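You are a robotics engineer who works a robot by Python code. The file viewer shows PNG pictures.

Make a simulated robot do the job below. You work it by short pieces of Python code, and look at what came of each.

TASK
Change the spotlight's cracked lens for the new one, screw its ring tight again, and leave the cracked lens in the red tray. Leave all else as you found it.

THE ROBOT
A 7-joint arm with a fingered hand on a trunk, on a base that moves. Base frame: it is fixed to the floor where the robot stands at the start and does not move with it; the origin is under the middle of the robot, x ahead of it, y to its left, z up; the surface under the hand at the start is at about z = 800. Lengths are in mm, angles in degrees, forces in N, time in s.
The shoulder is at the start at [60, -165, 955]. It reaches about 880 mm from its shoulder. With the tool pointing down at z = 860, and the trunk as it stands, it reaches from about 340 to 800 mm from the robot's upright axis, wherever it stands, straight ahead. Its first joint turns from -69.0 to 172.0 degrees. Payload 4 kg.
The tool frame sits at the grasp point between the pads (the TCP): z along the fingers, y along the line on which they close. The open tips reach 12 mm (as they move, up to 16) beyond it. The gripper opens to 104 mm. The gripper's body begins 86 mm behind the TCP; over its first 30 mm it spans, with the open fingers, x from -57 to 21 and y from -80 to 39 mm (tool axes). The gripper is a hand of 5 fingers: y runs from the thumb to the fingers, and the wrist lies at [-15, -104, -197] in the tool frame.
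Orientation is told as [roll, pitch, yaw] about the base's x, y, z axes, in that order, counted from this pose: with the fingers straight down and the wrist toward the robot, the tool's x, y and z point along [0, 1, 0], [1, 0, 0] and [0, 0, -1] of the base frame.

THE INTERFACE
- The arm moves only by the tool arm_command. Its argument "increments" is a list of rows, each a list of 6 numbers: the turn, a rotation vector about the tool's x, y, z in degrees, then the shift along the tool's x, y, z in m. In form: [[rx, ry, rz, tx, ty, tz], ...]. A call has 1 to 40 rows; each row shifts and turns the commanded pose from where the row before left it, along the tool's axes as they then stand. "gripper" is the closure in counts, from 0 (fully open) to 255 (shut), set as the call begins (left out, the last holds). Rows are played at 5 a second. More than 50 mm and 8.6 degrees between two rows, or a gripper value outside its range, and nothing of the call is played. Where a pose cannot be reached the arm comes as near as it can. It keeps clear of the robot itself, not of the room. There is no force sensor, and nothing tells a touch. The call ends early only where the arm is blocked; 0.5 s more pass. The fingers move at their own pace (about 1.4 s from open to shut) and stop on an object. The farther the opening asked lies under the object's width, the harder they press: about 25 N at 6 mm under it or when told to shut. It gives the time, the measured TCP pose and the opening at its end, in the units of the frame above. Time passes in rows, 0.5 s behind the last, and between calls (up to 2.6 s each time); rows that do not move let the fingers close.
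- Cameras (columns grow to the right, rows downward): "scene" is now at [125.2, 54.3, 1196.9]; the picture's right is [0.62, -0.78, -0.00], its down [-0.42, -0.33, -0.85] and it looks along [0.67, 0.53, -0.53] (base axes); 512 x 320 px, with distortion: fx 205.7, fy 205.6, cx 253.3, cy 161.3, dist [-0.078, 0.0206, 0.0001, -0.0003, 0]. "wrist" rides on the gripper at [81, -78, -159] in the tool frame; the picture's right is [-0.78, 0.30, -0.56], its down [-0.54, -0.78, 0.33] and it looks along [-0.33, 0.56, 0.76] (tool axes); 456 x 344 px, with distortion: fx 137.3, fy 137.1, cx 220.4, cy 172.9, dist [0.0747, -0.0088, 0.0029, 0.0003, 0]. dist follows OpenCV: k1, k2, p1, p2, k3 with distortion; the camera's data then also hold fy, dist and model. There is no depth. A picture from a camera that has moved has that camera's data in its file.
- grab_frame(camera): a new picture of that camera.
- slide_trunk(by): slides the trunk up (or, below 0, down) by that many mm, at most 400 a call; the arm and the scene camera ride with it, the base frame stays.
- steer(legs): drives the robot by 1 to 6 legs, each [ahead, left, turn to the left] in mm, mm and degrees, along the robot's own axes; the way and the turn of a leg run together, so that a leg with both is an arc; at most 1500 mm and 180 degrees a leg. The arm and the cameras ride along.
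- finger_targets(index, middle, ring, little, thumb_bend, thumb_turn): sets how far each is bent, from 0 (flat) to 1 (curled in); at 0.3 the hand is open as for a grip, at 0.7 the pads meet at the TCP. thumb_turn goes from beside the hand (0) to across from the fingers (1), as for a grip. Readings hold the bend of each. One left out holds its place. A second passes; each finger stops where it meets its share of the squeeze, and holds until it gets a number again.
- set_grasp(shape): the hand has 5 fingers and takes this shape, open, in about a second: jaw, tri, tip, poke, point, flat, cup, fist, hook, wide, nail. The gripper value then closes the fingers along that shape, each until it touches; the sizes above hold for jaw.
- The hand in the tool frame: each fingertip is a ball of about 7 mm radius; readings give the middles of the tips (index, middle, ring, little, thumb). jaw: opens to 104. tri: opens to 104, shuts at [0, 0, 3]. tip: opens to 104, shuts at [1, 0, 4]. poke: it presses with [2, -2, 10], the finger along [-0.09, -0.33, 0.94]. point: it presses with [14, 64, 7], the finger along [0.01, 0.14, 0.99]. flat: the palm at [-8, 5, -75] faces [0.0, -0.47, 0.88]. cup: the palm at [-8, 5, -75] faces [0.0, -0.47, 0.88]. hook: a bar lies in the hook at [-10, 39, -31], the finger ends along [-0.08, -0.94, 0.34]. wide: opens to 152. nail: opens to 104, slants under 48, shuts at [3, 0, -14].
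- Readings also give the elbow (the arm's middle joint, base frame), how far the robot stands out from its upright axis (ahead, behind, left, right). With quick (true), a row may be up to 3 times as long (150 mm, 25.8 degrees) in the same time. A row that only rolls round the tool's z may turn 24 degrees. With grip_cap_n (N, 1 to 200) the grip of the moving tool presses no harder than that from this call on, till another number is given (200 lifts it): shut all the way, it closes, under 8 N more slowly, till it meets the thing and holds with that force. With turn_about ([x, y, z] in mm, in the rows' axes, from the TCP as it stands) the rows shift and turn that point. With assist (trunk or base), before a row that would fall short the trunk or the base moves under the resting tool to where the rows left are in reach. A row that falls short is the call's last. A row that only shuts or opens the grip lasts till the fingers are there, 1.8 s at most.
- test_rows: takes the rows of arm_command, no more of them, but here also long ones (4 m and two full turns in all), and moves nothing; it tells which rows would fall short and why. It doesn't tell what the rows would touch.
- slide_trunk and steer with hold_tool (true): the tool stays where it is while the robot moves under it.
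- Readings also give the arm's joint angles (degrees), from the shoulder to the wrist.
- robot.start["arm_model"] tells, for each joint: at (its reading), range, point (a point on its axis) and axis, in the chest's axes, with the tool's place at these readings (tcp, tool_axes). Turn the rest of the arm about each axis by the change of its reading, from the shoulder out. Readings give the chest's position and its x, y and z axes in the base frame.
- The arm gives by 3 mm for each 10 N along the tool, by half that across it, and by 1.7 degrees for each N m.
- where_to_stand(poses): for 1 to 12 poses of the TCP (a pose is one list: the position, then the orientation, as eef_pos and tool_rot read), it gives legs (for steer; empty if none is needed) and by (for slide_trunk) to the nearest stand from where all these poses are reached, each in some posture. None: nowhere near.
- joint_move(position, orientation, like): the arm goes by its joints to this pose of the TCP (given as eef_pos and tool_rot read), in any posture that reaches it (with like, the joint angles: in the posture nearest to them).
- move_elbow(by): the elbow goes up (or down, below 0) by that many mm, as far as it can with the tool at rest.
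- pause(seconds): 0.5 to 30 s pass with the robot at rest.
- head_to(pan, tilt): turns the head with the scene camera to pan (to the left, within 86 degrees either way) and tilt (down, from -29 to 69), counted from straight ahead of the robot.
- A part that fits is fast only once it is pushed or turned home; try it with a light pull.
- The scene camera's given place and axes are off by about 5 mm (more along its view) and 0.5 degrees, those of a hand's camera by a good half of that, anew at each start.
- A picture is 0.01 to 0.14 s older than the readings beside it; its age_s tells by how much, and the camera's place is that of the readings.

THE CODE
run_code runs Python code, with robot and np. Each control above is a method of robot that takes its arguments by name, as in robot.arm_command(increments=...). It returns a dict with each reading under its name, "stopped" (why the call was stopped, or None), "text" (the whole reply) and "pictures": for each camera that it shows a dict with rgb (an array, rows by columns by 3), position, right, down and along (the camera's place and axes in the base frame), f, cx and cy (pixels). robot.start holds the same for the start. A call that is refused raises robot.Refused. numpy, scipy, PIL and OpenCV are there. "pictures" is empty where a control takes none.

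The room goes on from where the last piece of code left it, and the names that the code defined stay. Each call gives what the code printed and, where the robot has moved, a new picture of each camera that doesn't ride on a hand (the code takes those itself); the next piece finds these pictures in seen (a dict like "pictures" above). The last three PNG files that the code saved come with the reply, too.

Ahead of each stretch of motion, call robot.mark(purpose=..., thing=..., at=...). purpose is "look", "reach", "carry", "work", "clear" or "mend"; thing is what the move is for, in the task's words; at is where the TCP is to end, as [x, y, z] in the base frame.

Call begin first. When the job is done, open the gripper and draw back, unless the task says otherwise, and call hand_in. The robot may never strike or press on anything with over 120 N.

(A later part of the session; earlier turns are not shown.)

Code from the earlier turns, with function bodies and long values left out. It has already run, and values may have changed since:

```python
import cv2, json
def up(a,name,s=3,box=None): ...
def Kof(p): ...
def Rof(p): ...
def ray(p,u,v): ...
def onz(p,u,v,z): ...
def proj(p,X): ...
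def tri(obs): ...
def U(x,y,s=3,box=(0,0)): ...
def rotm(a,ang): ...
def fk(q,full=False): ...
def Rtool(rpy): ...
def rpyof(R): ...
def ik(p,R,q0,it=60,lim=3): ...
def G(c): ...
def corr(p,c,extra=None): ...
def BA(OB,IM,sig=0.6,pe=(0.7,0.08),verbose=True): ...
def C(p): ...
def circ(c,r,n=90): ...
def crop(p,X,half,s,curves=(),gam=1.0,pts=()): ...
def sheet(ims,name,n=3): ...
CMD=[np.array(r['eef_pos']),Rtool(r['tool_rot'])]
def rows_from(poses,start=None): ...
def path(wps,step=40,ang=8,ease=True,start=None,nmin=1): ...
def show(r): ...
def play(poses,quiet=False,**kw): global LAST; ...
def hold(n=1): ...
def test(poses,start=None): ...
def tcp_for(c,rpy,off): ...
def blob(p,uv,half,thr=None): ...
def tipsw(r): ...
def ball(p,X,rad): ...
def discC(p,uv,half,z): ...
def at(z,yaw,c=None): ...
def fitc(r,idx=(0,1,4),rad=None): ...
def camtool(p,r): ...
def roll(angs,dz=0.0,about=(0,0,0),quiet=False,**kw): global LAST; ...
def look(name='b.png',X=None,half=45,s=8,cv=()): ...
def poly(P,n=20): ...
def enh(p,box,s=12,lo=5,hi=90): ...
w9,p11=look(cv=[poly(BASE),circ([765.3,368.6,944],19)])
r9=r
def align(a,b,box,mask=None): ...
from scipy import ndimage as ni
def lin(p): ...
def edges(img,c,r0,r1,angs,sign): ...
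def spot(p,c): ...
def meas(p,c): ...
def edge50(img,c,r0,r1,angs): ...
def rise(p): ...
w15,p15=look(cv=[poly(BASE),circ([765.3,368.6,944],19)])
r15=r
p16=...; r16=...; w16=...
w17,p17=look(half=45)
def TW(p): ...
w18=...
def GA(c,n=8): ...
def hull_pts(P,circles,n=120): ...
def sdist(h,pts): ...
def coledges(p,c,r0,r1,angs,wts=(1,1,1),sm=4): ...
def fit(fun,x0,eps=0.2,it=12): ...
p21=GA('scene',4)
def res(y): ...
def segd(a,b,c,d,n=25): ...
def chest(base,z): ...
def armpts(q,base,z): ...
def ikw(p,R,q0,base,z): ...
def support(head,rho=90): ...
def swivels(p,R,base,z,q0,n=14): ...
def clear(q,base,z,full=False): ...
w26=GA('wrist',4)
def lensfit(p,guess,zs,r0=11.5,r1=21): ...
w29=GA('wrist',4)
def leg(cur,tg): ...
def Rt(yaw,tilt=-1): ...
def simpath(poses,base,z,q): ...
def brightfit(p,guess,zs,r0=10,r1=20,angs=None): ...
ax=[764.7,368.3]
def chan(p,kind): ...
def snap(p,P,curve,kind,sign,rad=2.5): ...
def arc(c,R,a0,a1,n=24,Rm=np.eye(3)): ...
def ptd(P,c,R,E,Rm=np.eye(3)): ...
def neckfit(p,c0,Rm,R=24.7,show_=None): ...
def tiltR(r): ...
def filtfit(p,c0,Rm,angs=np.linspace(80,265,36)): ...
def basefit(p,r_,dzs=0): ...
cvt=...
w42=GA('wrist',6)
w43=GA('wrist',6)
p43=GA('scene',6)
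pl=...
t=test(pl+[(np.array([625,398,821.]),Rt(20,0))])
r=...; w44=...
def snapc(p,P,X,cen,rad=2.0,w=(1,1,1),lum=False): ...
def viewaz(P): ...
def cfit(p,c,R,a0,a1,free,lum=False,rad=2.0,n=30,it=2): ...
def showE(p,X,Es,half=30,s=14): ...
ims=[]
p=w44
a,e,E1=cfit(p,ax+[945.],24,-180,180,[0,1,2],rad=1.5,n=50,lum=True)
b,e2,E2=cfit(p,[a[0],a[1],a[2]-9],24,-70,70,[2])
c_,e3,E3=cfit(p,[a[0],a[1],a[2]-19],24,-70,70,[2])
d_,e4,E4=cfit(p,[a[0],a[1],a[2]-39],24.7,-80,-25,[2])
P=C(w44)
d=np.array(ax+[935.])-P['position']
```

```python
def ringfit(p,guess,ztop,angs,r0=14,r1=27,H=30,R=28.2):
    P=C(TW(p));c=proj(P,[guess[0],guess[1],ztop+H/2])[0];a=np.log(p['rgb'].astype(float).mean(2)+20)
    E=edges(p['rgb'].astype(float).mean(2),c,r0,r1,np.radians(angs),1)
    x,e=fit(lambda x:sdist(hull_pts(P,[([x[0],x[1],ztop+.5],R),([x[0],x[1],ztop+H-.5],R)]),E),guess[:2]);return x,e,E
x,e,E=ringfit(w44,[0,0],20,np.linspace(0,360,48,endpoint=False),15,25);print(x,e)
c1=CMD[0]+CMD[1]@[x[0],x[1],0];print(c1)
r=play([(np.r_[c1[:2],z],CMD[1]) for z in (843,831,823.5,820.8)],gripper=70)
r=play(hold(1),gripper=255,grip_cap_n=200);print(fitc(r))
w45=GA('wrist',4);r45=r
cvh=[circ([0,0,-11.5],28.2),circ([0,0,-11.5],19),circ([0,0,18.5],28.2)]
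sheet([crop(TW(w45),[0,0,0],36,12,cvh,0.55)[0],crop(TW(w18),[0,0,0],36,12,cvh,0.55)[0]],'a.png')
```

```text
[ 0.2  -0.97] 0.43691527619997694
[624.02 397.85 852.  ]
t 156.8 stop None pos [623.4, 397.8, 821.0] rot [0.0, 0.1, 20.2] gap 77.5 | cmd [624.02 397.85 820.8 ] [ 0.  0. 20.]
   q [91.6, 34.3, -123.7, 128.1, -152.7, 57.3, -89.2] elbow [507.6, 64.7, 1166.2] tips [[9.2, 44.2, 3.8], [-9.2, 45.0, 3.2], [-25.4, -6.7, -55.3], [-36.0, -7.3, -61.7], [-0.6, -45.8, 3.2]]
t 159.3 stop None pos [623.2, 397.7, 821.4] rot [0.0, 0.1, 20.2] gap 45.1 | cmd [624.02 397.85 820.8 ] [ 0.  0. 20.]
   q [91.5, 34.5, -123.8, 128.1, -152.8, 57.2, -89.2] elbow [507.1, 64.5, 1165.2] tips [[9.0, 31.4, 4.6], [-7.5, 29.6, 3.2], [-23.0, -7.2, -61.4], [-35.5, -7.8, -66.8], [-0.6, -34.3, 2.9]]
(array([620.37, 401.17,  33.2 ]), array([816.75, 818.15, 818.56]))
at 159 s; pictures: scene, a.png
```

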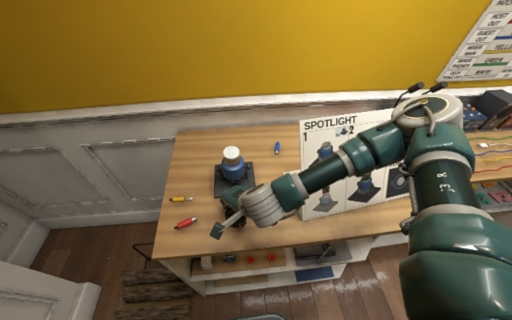

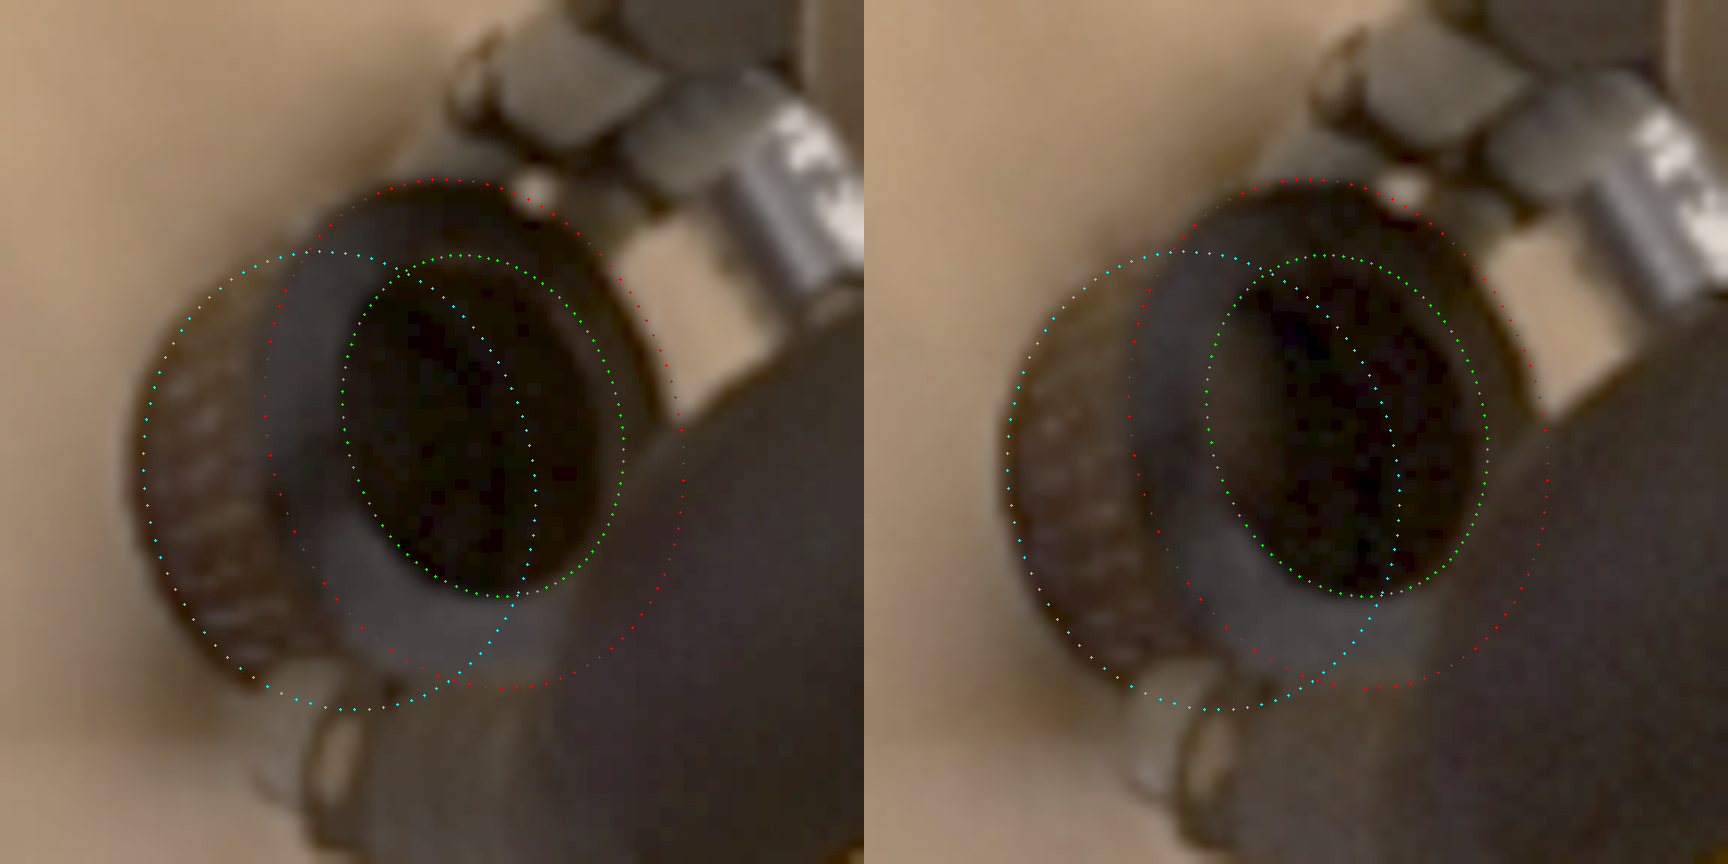

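```python
robot.mark(purpose="carry", thing="spotlight's ring", at=[765,368,937])
pl=[(CMD[0]+[0,0,dz],CMD[1]) for dz in (5,18)]
pl+=path([([632,396,920],Rt(22,0)),([690,383,988],Rt(29,0)),([750,371,992],Rt(34,0)),([766,368.2,975],Rt(35,0)),([766,368.2,966],Rt(35,0))],step=34,start=pl[-1])
print([ (p.round().tolist()) for p,_ in pl])
t=test(pl)
if 'every row is in reach' in t:
    r=play(pl);r46=r;print(fitc(r))
    w46=GA('wrist',6);p46=GA('scene',6)
    R=Rtool(r['tool_rot']);o=np.array(r['eef_pos'])
    def toT(X): return (np.array(X)-o)@R
    cvs=[toT(circ(ax+[940.5],24)),toT(circ(ax+[931.5],24)),toT(circ(ax+[903],24.7)),circ([0.7,-0.5,18.5],28.2)]
    sheet([crop(TW(w46),[0,0,20],36,12,[],0.6)[0],crop(TW(w46),[0,0,20],36,12,cvs,0.6)[0]],'a.png')
    sheet([crop(p46,ax+[945],18,24,[],0.7)[0],crop(p17,ax+[945],18,24,[],0.7)[0]],'b.png')
```

```text
[[624.0, 398.0, 826.0], [624.0, 398.0, 839.0], [625.0, 398.0, 859.0], [628.0, 397.0, 894.0], [633.0, 396.0, 926.0], [651.0, 392.0, 959.0], [678.0, 386.0, 984.0], [708.0, 379.0, 990.0], [744.0, 372.0, 992.0], [765.0, 368.0, 979.0], [766.0, 368.0, 966.0]]
every row is in reach
fingertips at the last pose, as now bent (base frame): [[786.0, 393.0, 961.0], [795.0, 379.0, 963.0], [774.0, 344.0, 1027.0], [780.0, 334.0, 1033.0], [738.0, 348.0, 963.0]]
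t 161.9 stop None pos [765.8, 367.4, 966.1] rot [-0.1, -0.2, 35.0] gap 44.5 | cmd [766.  368.2 966. ] [ 0.  0. 35.]
   q [111.0, 35.1, -118.8, 104.2, -96.2, 36.6, -148.9] elbow [491.6, 66.1, 1266.7] tips [[9.0, 31.4, 4.6], [-9.4, 30.2, 3.1], [-25.4, -3.5, -66.0], [-37.2, -6.2, -70.1], [-0.6, -34.3, 2.9]]
(array([763.82, 368.31,  33.28]), array([961.59, 963.12, 963.08]))
at 162 s; pictures: scene, a.png, b.png
```

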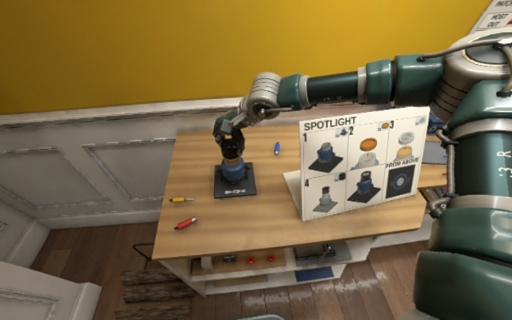

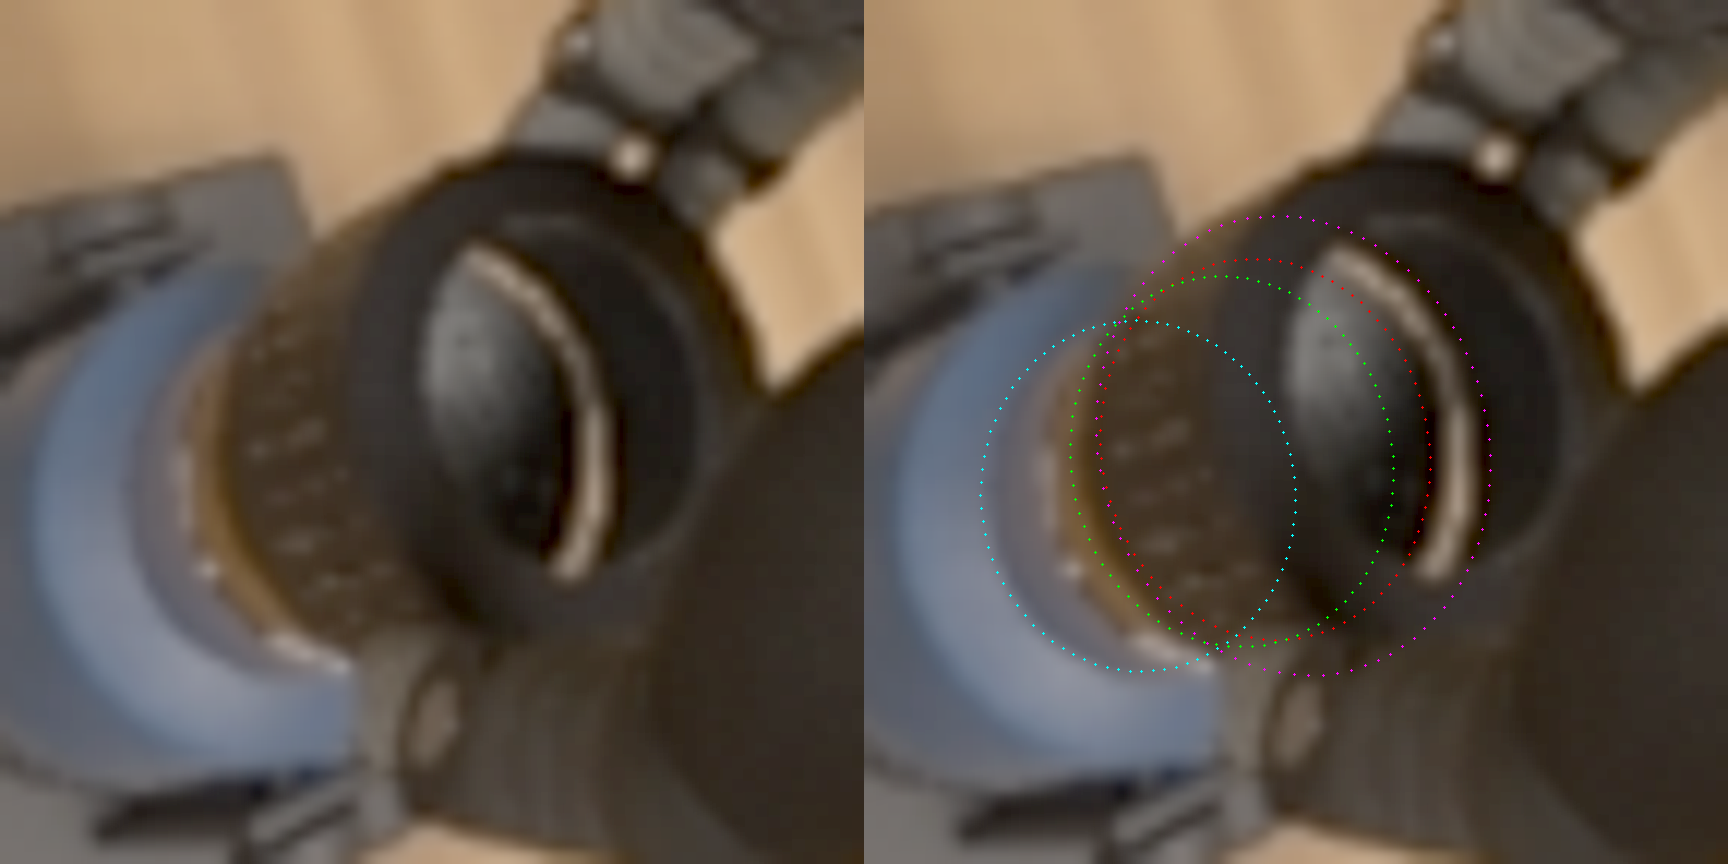

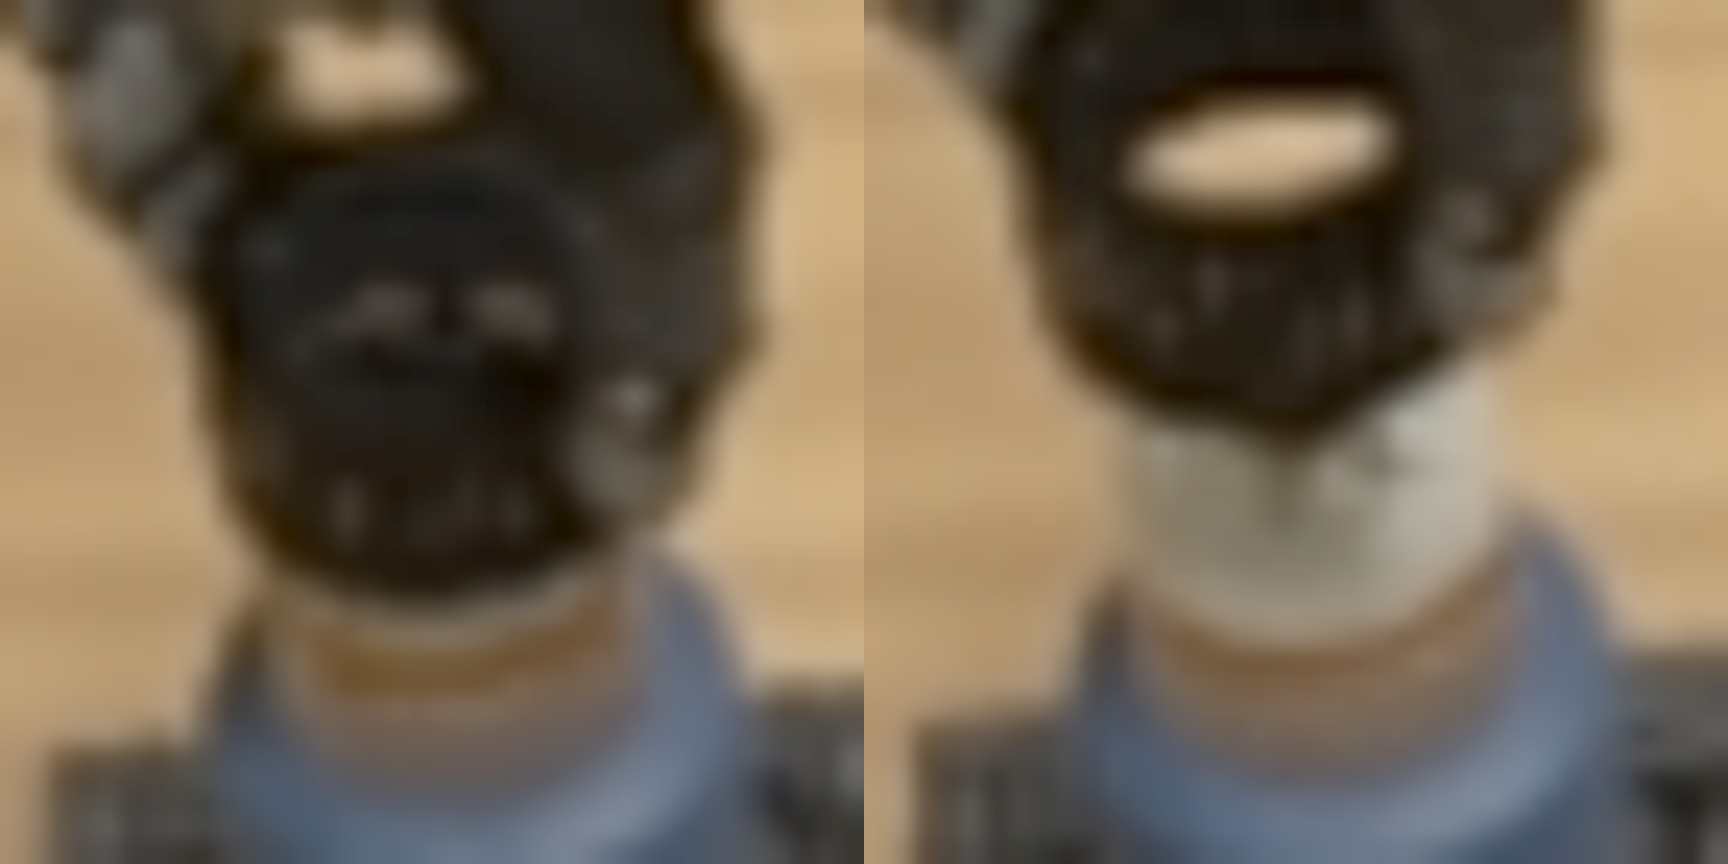

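```python
def gapfit(p,zl,zr=18.7,rc=(0.7,-0.8),angs=np.linspace(-62,32,24),show_=True):
    P=C(TW(p));g=p['rgb'].astype(float).mean(2);c=proj(P,[0,0,22])[0]
    Ei=edges(g,c,11,18,np.radians(angs),1);Eo=edges(g,c,14,21,np.radians(angs),-1)
    xo,eo=fit(lambda x:ptd(P,[x[0],x[1],zr],x[2],Eo),[rc[0],rc[1],26]);
    res={}
    for Rin in (25.5,26,26.5):
        xr,er=fit(lambda x:ptd(P,[x[0],x[1],zr],Rin,Eo),list(rc));res[Rin]=xr;print('ring',Rin,xr,round(er,2))
    xl,el=fit(lambda x:ptd(P,[x[0],x[1],zl],24,Ei),[0,0]);print('free',xo,round(eo,2),'lens',xl,round(el,2))
    im,(x0,y0)=crop(TW(p),[0,0,20],30,14,[],0.6)
    for E,col in ((Ei,(255,0,0)),(Eo,(0,255,0))):
        for a_ in (E-[x0,y0]+.5)*14: cv2.circle(im,(int(a_[0]),int(a_[1])),2,col,-1)
    return im,xl,res
im,xl,res=gapfit(w46,25.6)
# ring: outer near-bottom edge and inner far-bottom edge against the plain table (picture after lifting it off)
P=C(TW(w17));g=w17['rgb'].astype(float).mean(2);c=proj(P,[0,0,18.7])[0]
Eo=edges(g,c,13,20,np.radians(np.linspace(-55,30,20)),-1);En=edges(g,c,15,22,np.radians(np.linspace(130,235,20)),1)
x,e=fit(lambda x:np.r_[ptd(P,[x[0],x[1],18.7],x[2],Eo),ptd(P,[x[0],x[1],18.7],28.2,En)],[0,0,26]);print('w17',x,e)
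P=C(TW(w46));g=w46['rgb'].astype(float).mean(2)
En=edges(g,c,16,22,np.radians(np.linspace(125,255,24)),1)
x,e=fit(lambda x:ptd(P,[x[0],x[1],18.7],28.2,En),[0,0]);print('w46 outer',x,e)
sheet([im],'a.png')
```

```text
ring 25.5 [ 0.81 -0.13] 0.11
ring 26 [ 1.26 -0.46] 0.14
ring 26.5 [ 1.71 -0.78] 0.15
free [-0.53  0.91 23.97] 0.1 lens [-1.16  1.98] 0.1
w17 [ 1.1  -0.91 26.56] 0.13486545217845253
w46 outer [ 1.77 -2.39] 0.3392850548829124
at 162 s; pictures: a.png
```

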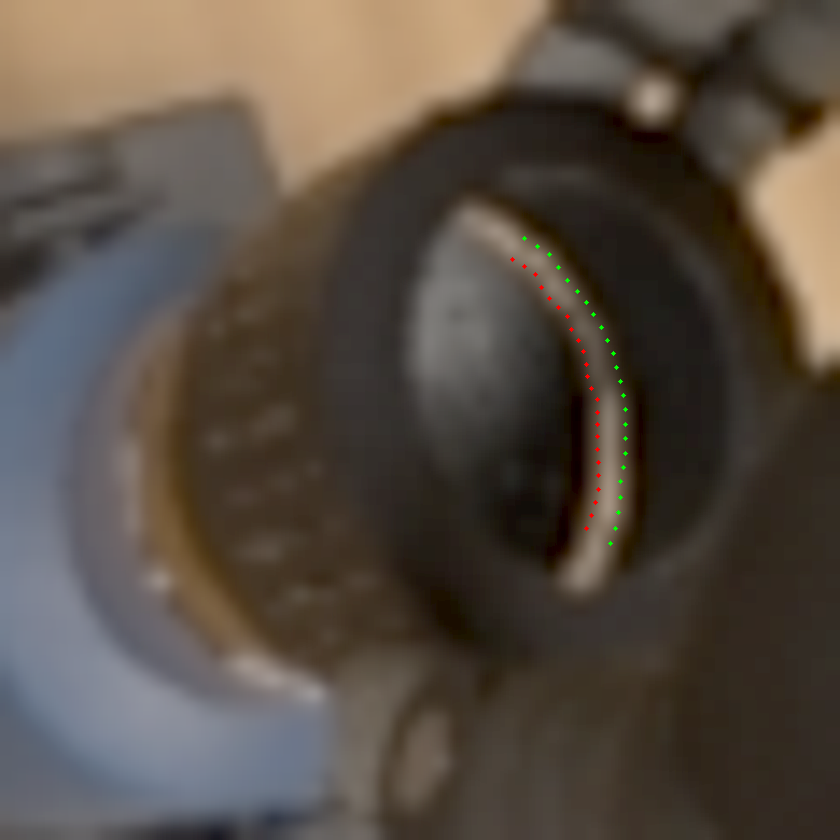

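```python
c0_=CMD[0].copy();c1=c0_+[3.0,-0.2,0]
r=play([(np.r_[(c0_*(1-s)+c1*s)[:2],z],CMD[1]) for s,z in ((.6,964),(1,961.5),(1,958.5),(1,955.5),(1,952.5))]);r47=r;print(fitc(r))
w47=GA('wrist',6);p47=GA('scene',6)
R=Rtool(r['tool_rot']);o=np.array(r['eef_pos'])
cvs=[toT(circ(ax+[940.5],24)),toT(circ(ax+[921.5],24.7)),toT(circ(ax+[903],24.7)),circ([1.4,-0.8,18.7],28.2)]
sheet([crop(TW(w47),[0,0,20],36,12,[],0.6)[0],crop(TW(w47),[0,0,20],36,12,cvs,0.6)[0]],'a.png')
sheet([crop(p47,ax+[945],18,24,[],0.7)[0],crop(p16,ax+[945],18,24,[],0.7)[0]],'b.png')
print('ring in hand',align(w46,w47,(213,171,240,180)))
```

```text
t 163.3 stop None pos [770.7, 367.4, 959.3] rot [-0.2, -0.1, 34.8] gap 44.5 | cmd [769.  368.  952.5] [ 0.  0. 35.]
   q [109.9, 34.5, -118.9, 102.9, -96.7, 36.0, -149.1] elbow [493.7, 67.2, 1264.8] tips [[9.0, 31.4, 4.6], [-9.4, 30.2, 3.1], [-25.4, -3.5, -66.0], [-37.2, -6.2, -70.1], [-0.6, -34.3, 2.9]]
(array([768.72, 368.31,  33.28]), array([954.72, 956.29, 956.34]))
ring in hand [0.08, -0.02, 1.0]
at 163 s; pictures: scene, a.png, b.png
```

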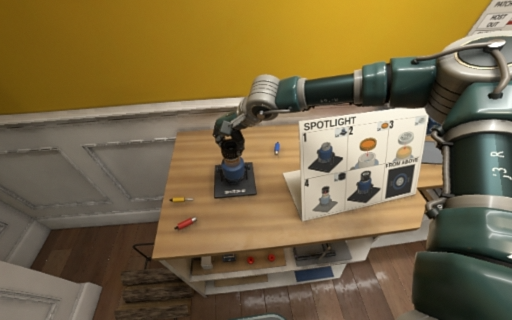

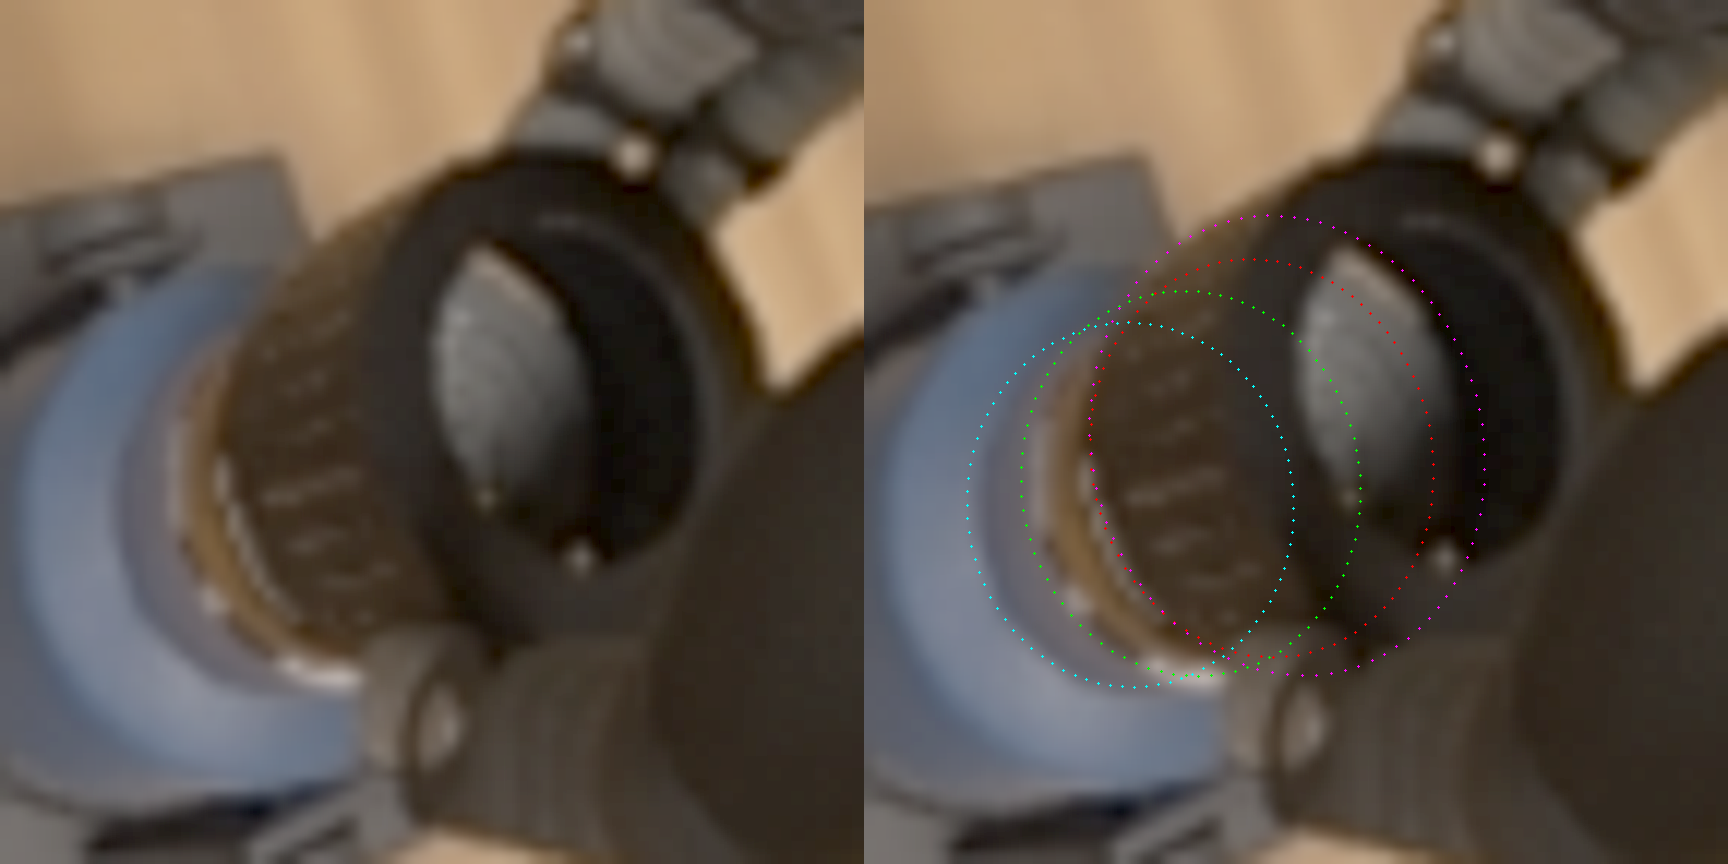

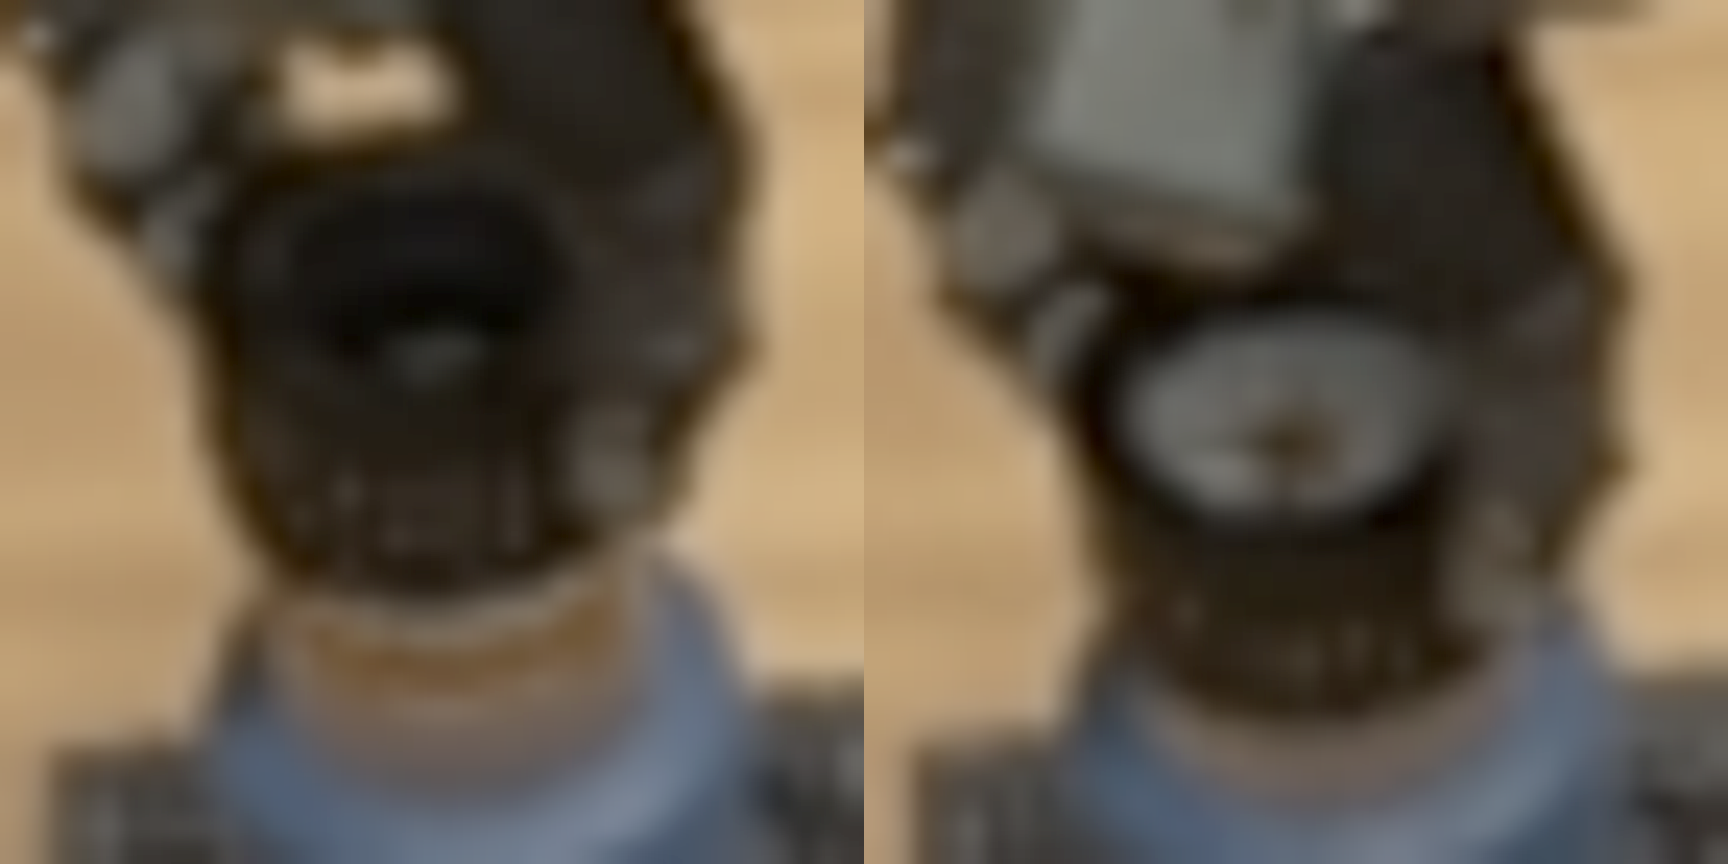

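```python
print('base shift',align(w46,w47,(160,172,196,200)),align(w46,w47,(178,212,206,226)))
P=C(TW(w47))
for X,n in (([0,0,150],'base'),([45,-45,90],'knob')):
    print(n,[ (proj(P,np.array(X)+e)-proj(P,X)).round(2).tolist() for e in np.eye(3)])
g=w47['rgb'].astype(float).mean(2);c=proj(P,[0,0,18.7])[0]
for a in range(-100,50,12):
    t=np.arange(11,21,0.5);d=np.array([np.cos(np.radians(a)),np.sin(np.radians(a))]);Q=c+t[:,None]*d
    print(a,ni.map_coordinates(g,[Q[:,1],Q[:,0]],order=3).round().astype(int))
sheet([crop(TW(w47),[0,0,18],26,18,[],0.6)[0],crop(TW(w47),[0,0,18],26,18,[circ([1.2,-1,18.7],28.5),circ([1.2,-1,18.7],26),circ([1.7,-3.2,18.7],24),circ([1.7,-3.2,28.7],24)],0.6)[0]],'a.png')
```

```text
base shift [-0.52, -0.01, 1.0] [-0.19, 1.42, 0.93]
base [[[-0.39, -0.2]], [[0.21, -0.43]], [[-0.16, 0.06]]]
knob [[[-0.6, -0.26]], [[0.37, -0.63]], [[-0.14, 0.05]]]
-100 [12 12 13 13 13 14 14 14 14 14 14 13 12 13 15 17 22 32 45 63]
-88 [61 52 43 35 26 18 14 12 12 12 13 14 14 13 13 13 12 12 12 12]
-76 [64 63 62 61 65 76 84 75 52 27 11  6  9 11 12 12 11 11 10  9]
-64 [60 60 63 71 78 72 52 28 10  3  3  5  6  6  7 10 16 20 18 12]
-52 [53 53 56 59 54 38 19  6  2  4  5  5  5  5  5  5  4  5  8 11]
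-40 [43 40 33 22 10  3  1  2  4  5  5  5  5  5  5  4  4  5  5  7]
-28 [30 26 19 11  5  2  2  3  4  4  4  4  4  4  4  4  4  3  2  3]
-16 [18 14  8  4  2  2  2  2  3  3  4  4  4  4  4  4  4  3  3  5]
-4 [8 6 4 2 1 1 2 3 3 3 3 3 3 4 4 4 3 3 3 7]
8 [6 5 3 2 2 1 1 2 2 3 2 2 3 3 4 4 3 3 3 6]
20 [6 5 5 3 2 2 2 2 2 2 3 3 3 3 3 3 2 2 4 8]
32 [ 6  6  6  4  3  2  1  1  2  2  2  3  3  3  5  8 12 17 19 18]
44 [ 5  5  4  2  2  4 14 31 47 47 33 20 15 16 17 17 17 17 16 16]
at 163 s; pictures: a.png
```

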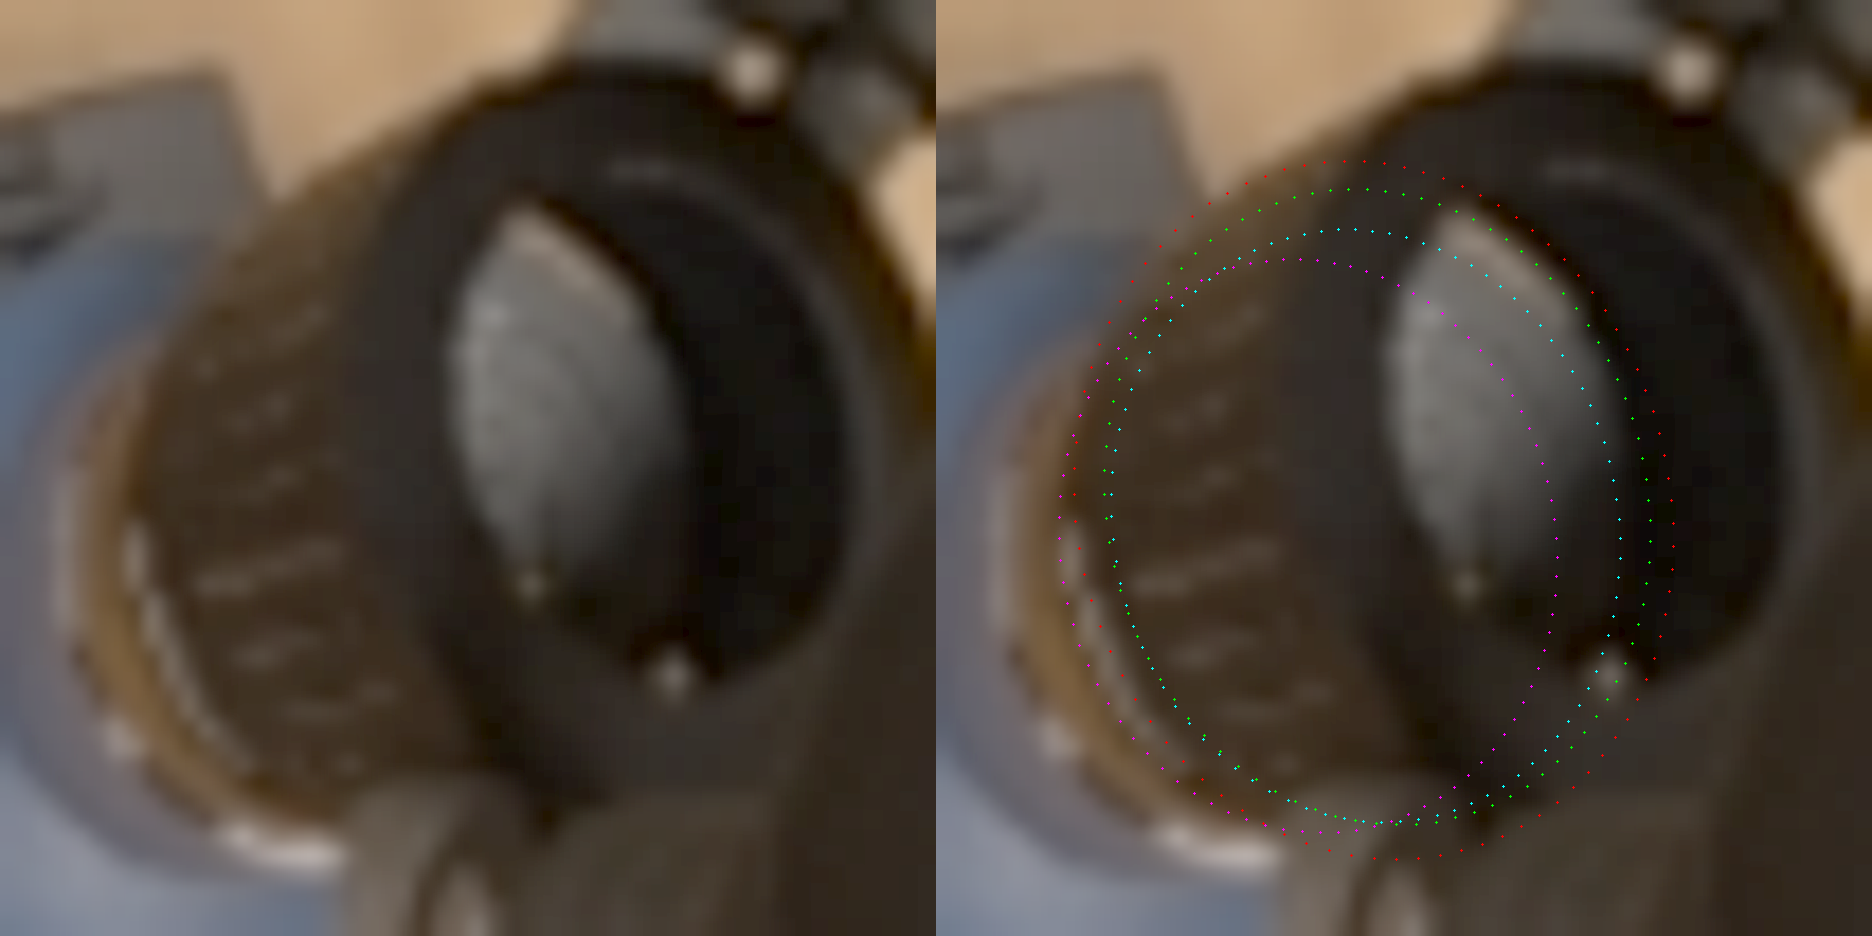

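```python
robot.mark(purpose="mend", thing="spotlight's ring", at=[767,367,952])
c0_=CMD[0].copy();c1=c0_+CMD[1]@[0.5,-1.7,0];print(c1)
r=play([(np.r_[(c0_*(1-s)+c1*s)[:2],z],CMD[1]) for s,z in ((0,958),(0,961),(.6,961.3),(1,961),(1,959.3),(1,957.5),(1,956))]);r48=r;print(fitc(r))
w48=GA('wrist',6);p48=GA('scene',6)
print('base shift',align(w47,w48,(160,172,196,200)))
sheet([crop(TW(w47),[0,0,18],26,18,[],0.6)[0],crop(TW(w48),[0,0,18],26,18,[],0.6)[0]],'a.png')
```

```text
[767.32 367.43 952.5 ]
t 165.2 stop None pos [768.1, 367.8, 954.6] rot [-0.1, -0.1, 34.8] gap 44.4 | cmd [767.32 367.43 956.  ] [ 0.  0. 35.]
   q [109.6, 34.9, -119.0, 103.6, -97.7, 35.9, -148.4] elbow [493.7, 63.8, 1260.6] tips [[9.0, 31.4, 4.6], [-9.4, 30.2, 3.1], [-25.4, -3.5, -66.0], [-37.2, -6.2, -70.1], [0.9, -34.7, 2.6]]
(array([765.98, 368.63,  33.44]), array([950.04, 951.57, 951.94]))
base shift [1.09, -1.33, 0.99]
at 165 s; pictures: scene, a.png
```

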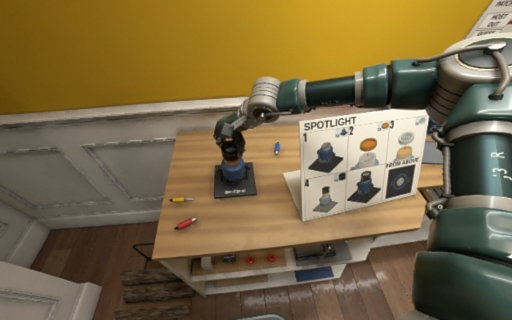

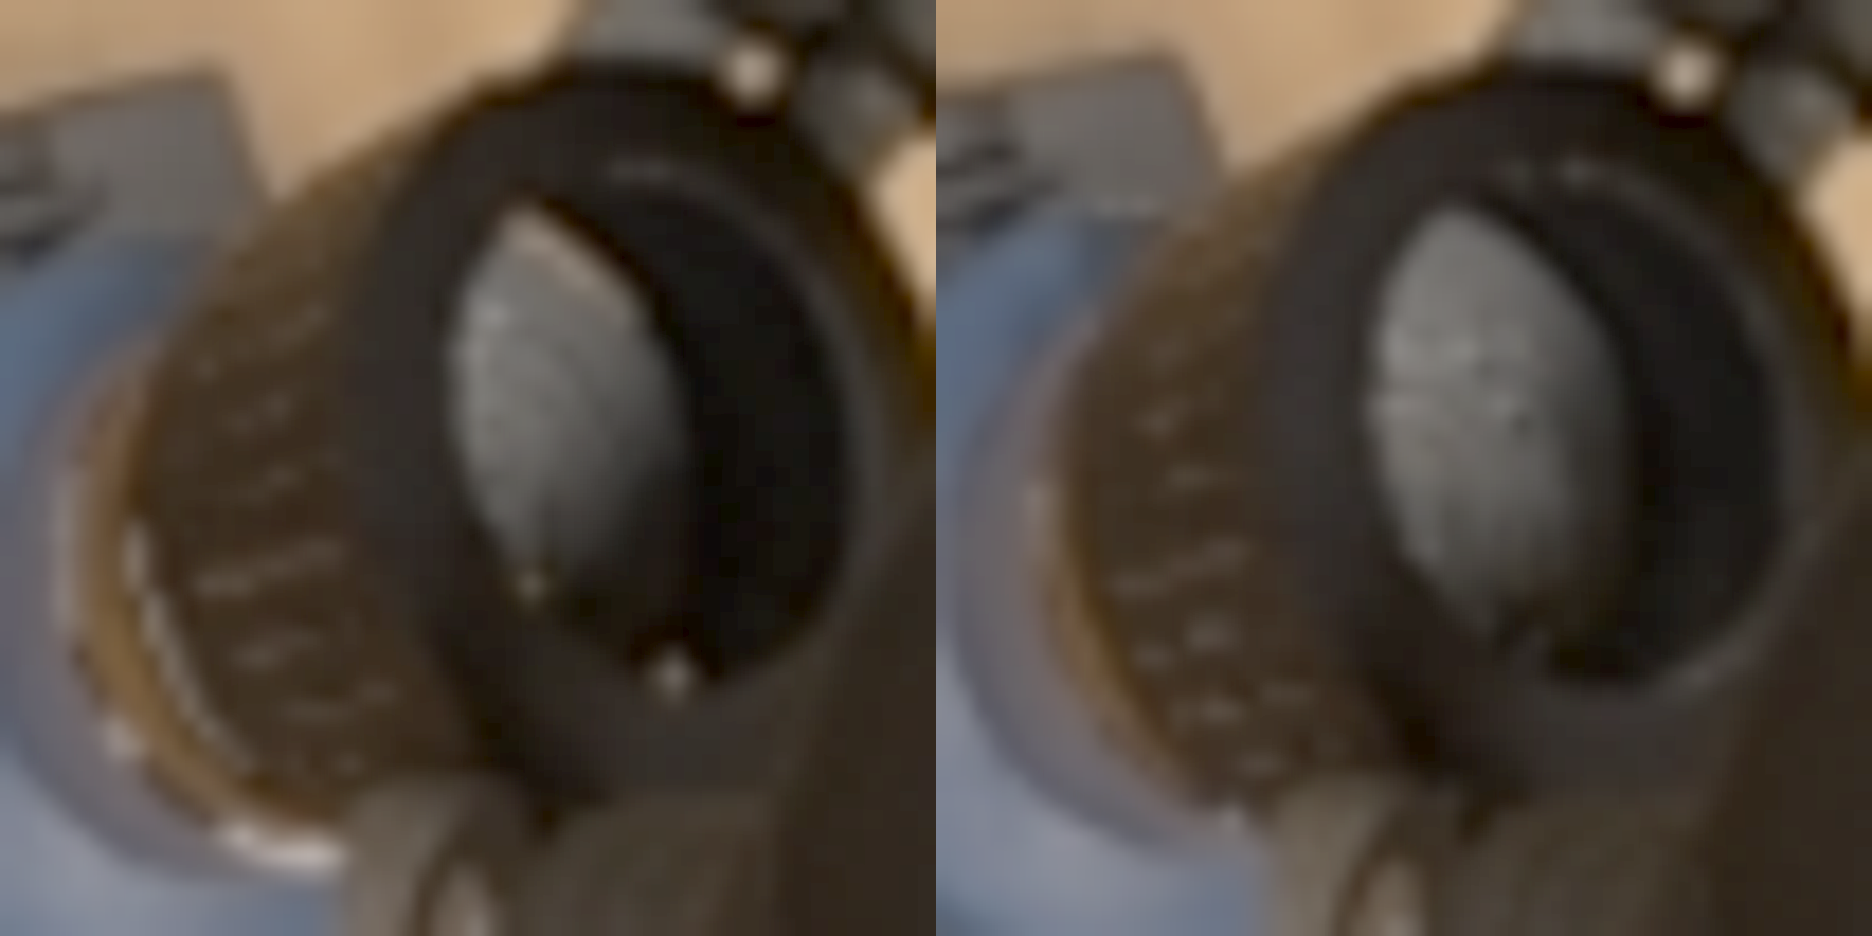

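```python
def relpos(pa,ra,pb,rb):
    """hand position in b minus that in a (world xy), from the base plate's far left corner area, heights and angles as read"""
    Pa=C(TW(pa));Pb=C(TW(pb));Ra=Rtool(ra['tool_rot']);Rb=Rtool(rb['tool_rot']);oa=np.array(ra['eef_pos']);ob=np.array(rb['eef_pos'])
    xs,ys=np.meshgrid(np.arange(690,860,1.0),np.arange(405,470,1.0));X=np.c_[xs.ravel(),ys.ravel(),np.full(xs.size,812.)]
    def rect(p,P,R,o):
        uv=proj(P,(X-o)@R);return ni.map_coordinates(p['rgb'].astype(np.float32)[...,0],[uv[:,1],uv[:,0]],order=3).reshape(xs.shape)
    A=rect(pa,Pa,Ra,oa);B=rect(pb,Pb,Rb,oa*[1,1,0]+ob*[0,0,1])
    return A,B
ims=[]
for p,r_ in ((w16,r16),(w15,r15),(w9,r9)):
    A,B=relpos(p,r_,w48,r48);out=[]
    for box in ((4,22,50,60),(128,4,166,36)):
        t=A[box[1]:box[3],box[0]:box[2]];W=np.array([[1,0,box[0]],[0,1,box[1]]],np.float32)
        cc,W=cv2.findTransformECC(t,B,W,cv2.MOTION_TRANSLATION,(3,100,1e-6),None,1);out.append([-(W[0,2]-box[0]),-(W[1,2]-box[1]),cc])
    print(np.array(out),'read',np.array(r48['eef_pos'])-r_['eef_pos'],'ring in hand',align(p,w48,(208,174,240,181)))
    ims.append(np.repeat(cv2.resize(np.vstack([A,B]),None,fx=3.5,fy=3.5).clip(0,255).astype(np.uint8)[...,None],3,2))
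sheet(ims,'a.png')
```

```text
[[ 3.56 -0.32  1.  ]
 [ 4.45 -0.12  1.  ]] read [2.8 0.7 9.9] ring in hand [-0.29, 0.08, 0.98]
[[ 2.57 -0.68  1.  ]
 [ 3.39 -0.71  1.  ]] read [ 2.  -0.3 16. ] ring in hand [0.02, -0.06, 0.98]
[[ 3.16 -0.61  1.  ]
 [ 3.53 -0.33  1.  ]] read [ 3.8 -0.3 16.2] ring in hand [0.37, -0.25, 0.97]
at 165 s; pictures: a.png
```

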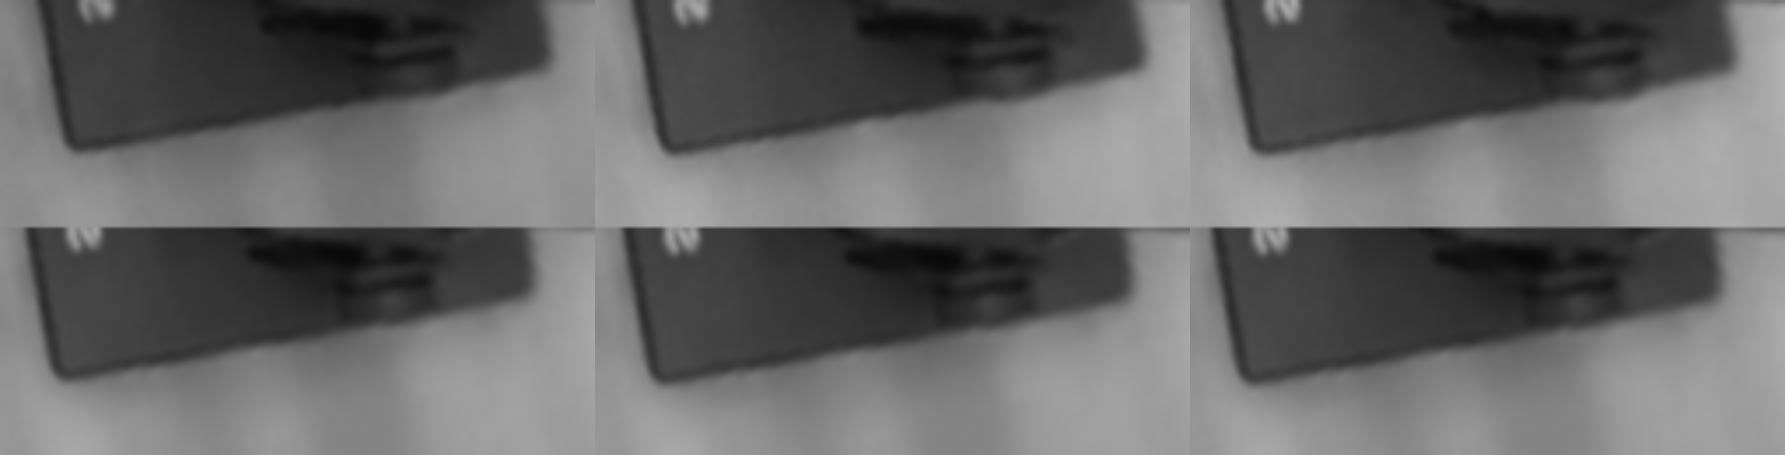

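```python
robot.mark(purpose="carry", thing="spotlight's ring", at=[765,367,936])
c0_=CMD[0].copy();c1=c0_+[-2.8,0.4,0]
pl=[(np.array([c0_[0]-2,c0_[1]+.3,954]),CMD[1]),(np.array([c1[0]-0.9,c1[1],953]),CMD[1]),(np.array([c1[0]-0.9,c1[1],953]),CMD[1]),(np.array([c1[0],c1[1],952]),CMD[1])]
pl+=[(np.r_[c1[:2],z],CMD[1]) for z in (950,947.5,945)]
r=play(pl)
if r['eef_pos'][2]<947.2:
    r=play([(np.r_[c1[:2],z],CMD[1]) for z in (942,939.5,937,935)])
r49=r;print(fitc(r))
w49=GA('wrist',6);p49=GA('scene',6)
sheet([crop(TW(w49),[0,0,10],32,14,[],0.6)[0],crop(TW(w15),[0,0,10],32,14,[],0.6)[0]],'a.png')
sheet([crop(p49,ax+[935],18,24,[],0.7)[0],crop(p15,ax+[935],18,24,[],0.7)[0]],'b.png')
```

```text
t 166.8 stop None pos [765.9, 368.1, 945.1] rot [-0.2, -0.3, 34.8] gap 44.4 | cmd [764.52 367.83 945.  ] [ 0.  0. 35.]
   q [108.6, 34.9, -119.4, 104.1, -100.1, 35.2, -146.7] elbow [494.2, 66.0, 1254.3] tips [[9.0, 31.4, 4.6], [-9.4, 30.2, 3.1], [-25.4, -3.5, -66.0], [-37.2, -6.2, -70.1], [0.9, -34.7, 2.6]]
t 167.9 stop None pos [765.3, 367.3, 940.9] rot [-0.2, -0.9, 34.9] gap 44.6 | cmd [764.52 367.83 935.  ] [ 0.  0. 35.]
   q [108.5, 34.6, -120.5, 104.0, -101.5, 33.7, -145.5] elbow [496.8, 66.0, 1255.1] tips [[8.7, 30.0, 4.5], [-9.0, 28.7, 2.9], [-25.4, -3.5, -66.0], [-37.2, -6.2, -70.1], [1.0, -35.0, 3.0]]
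(array([762.3 , 367.89,  32.84]), array([936.84, 938.48, 937.35]))
at 168 s; pictures: scene, a.png, b.png
```

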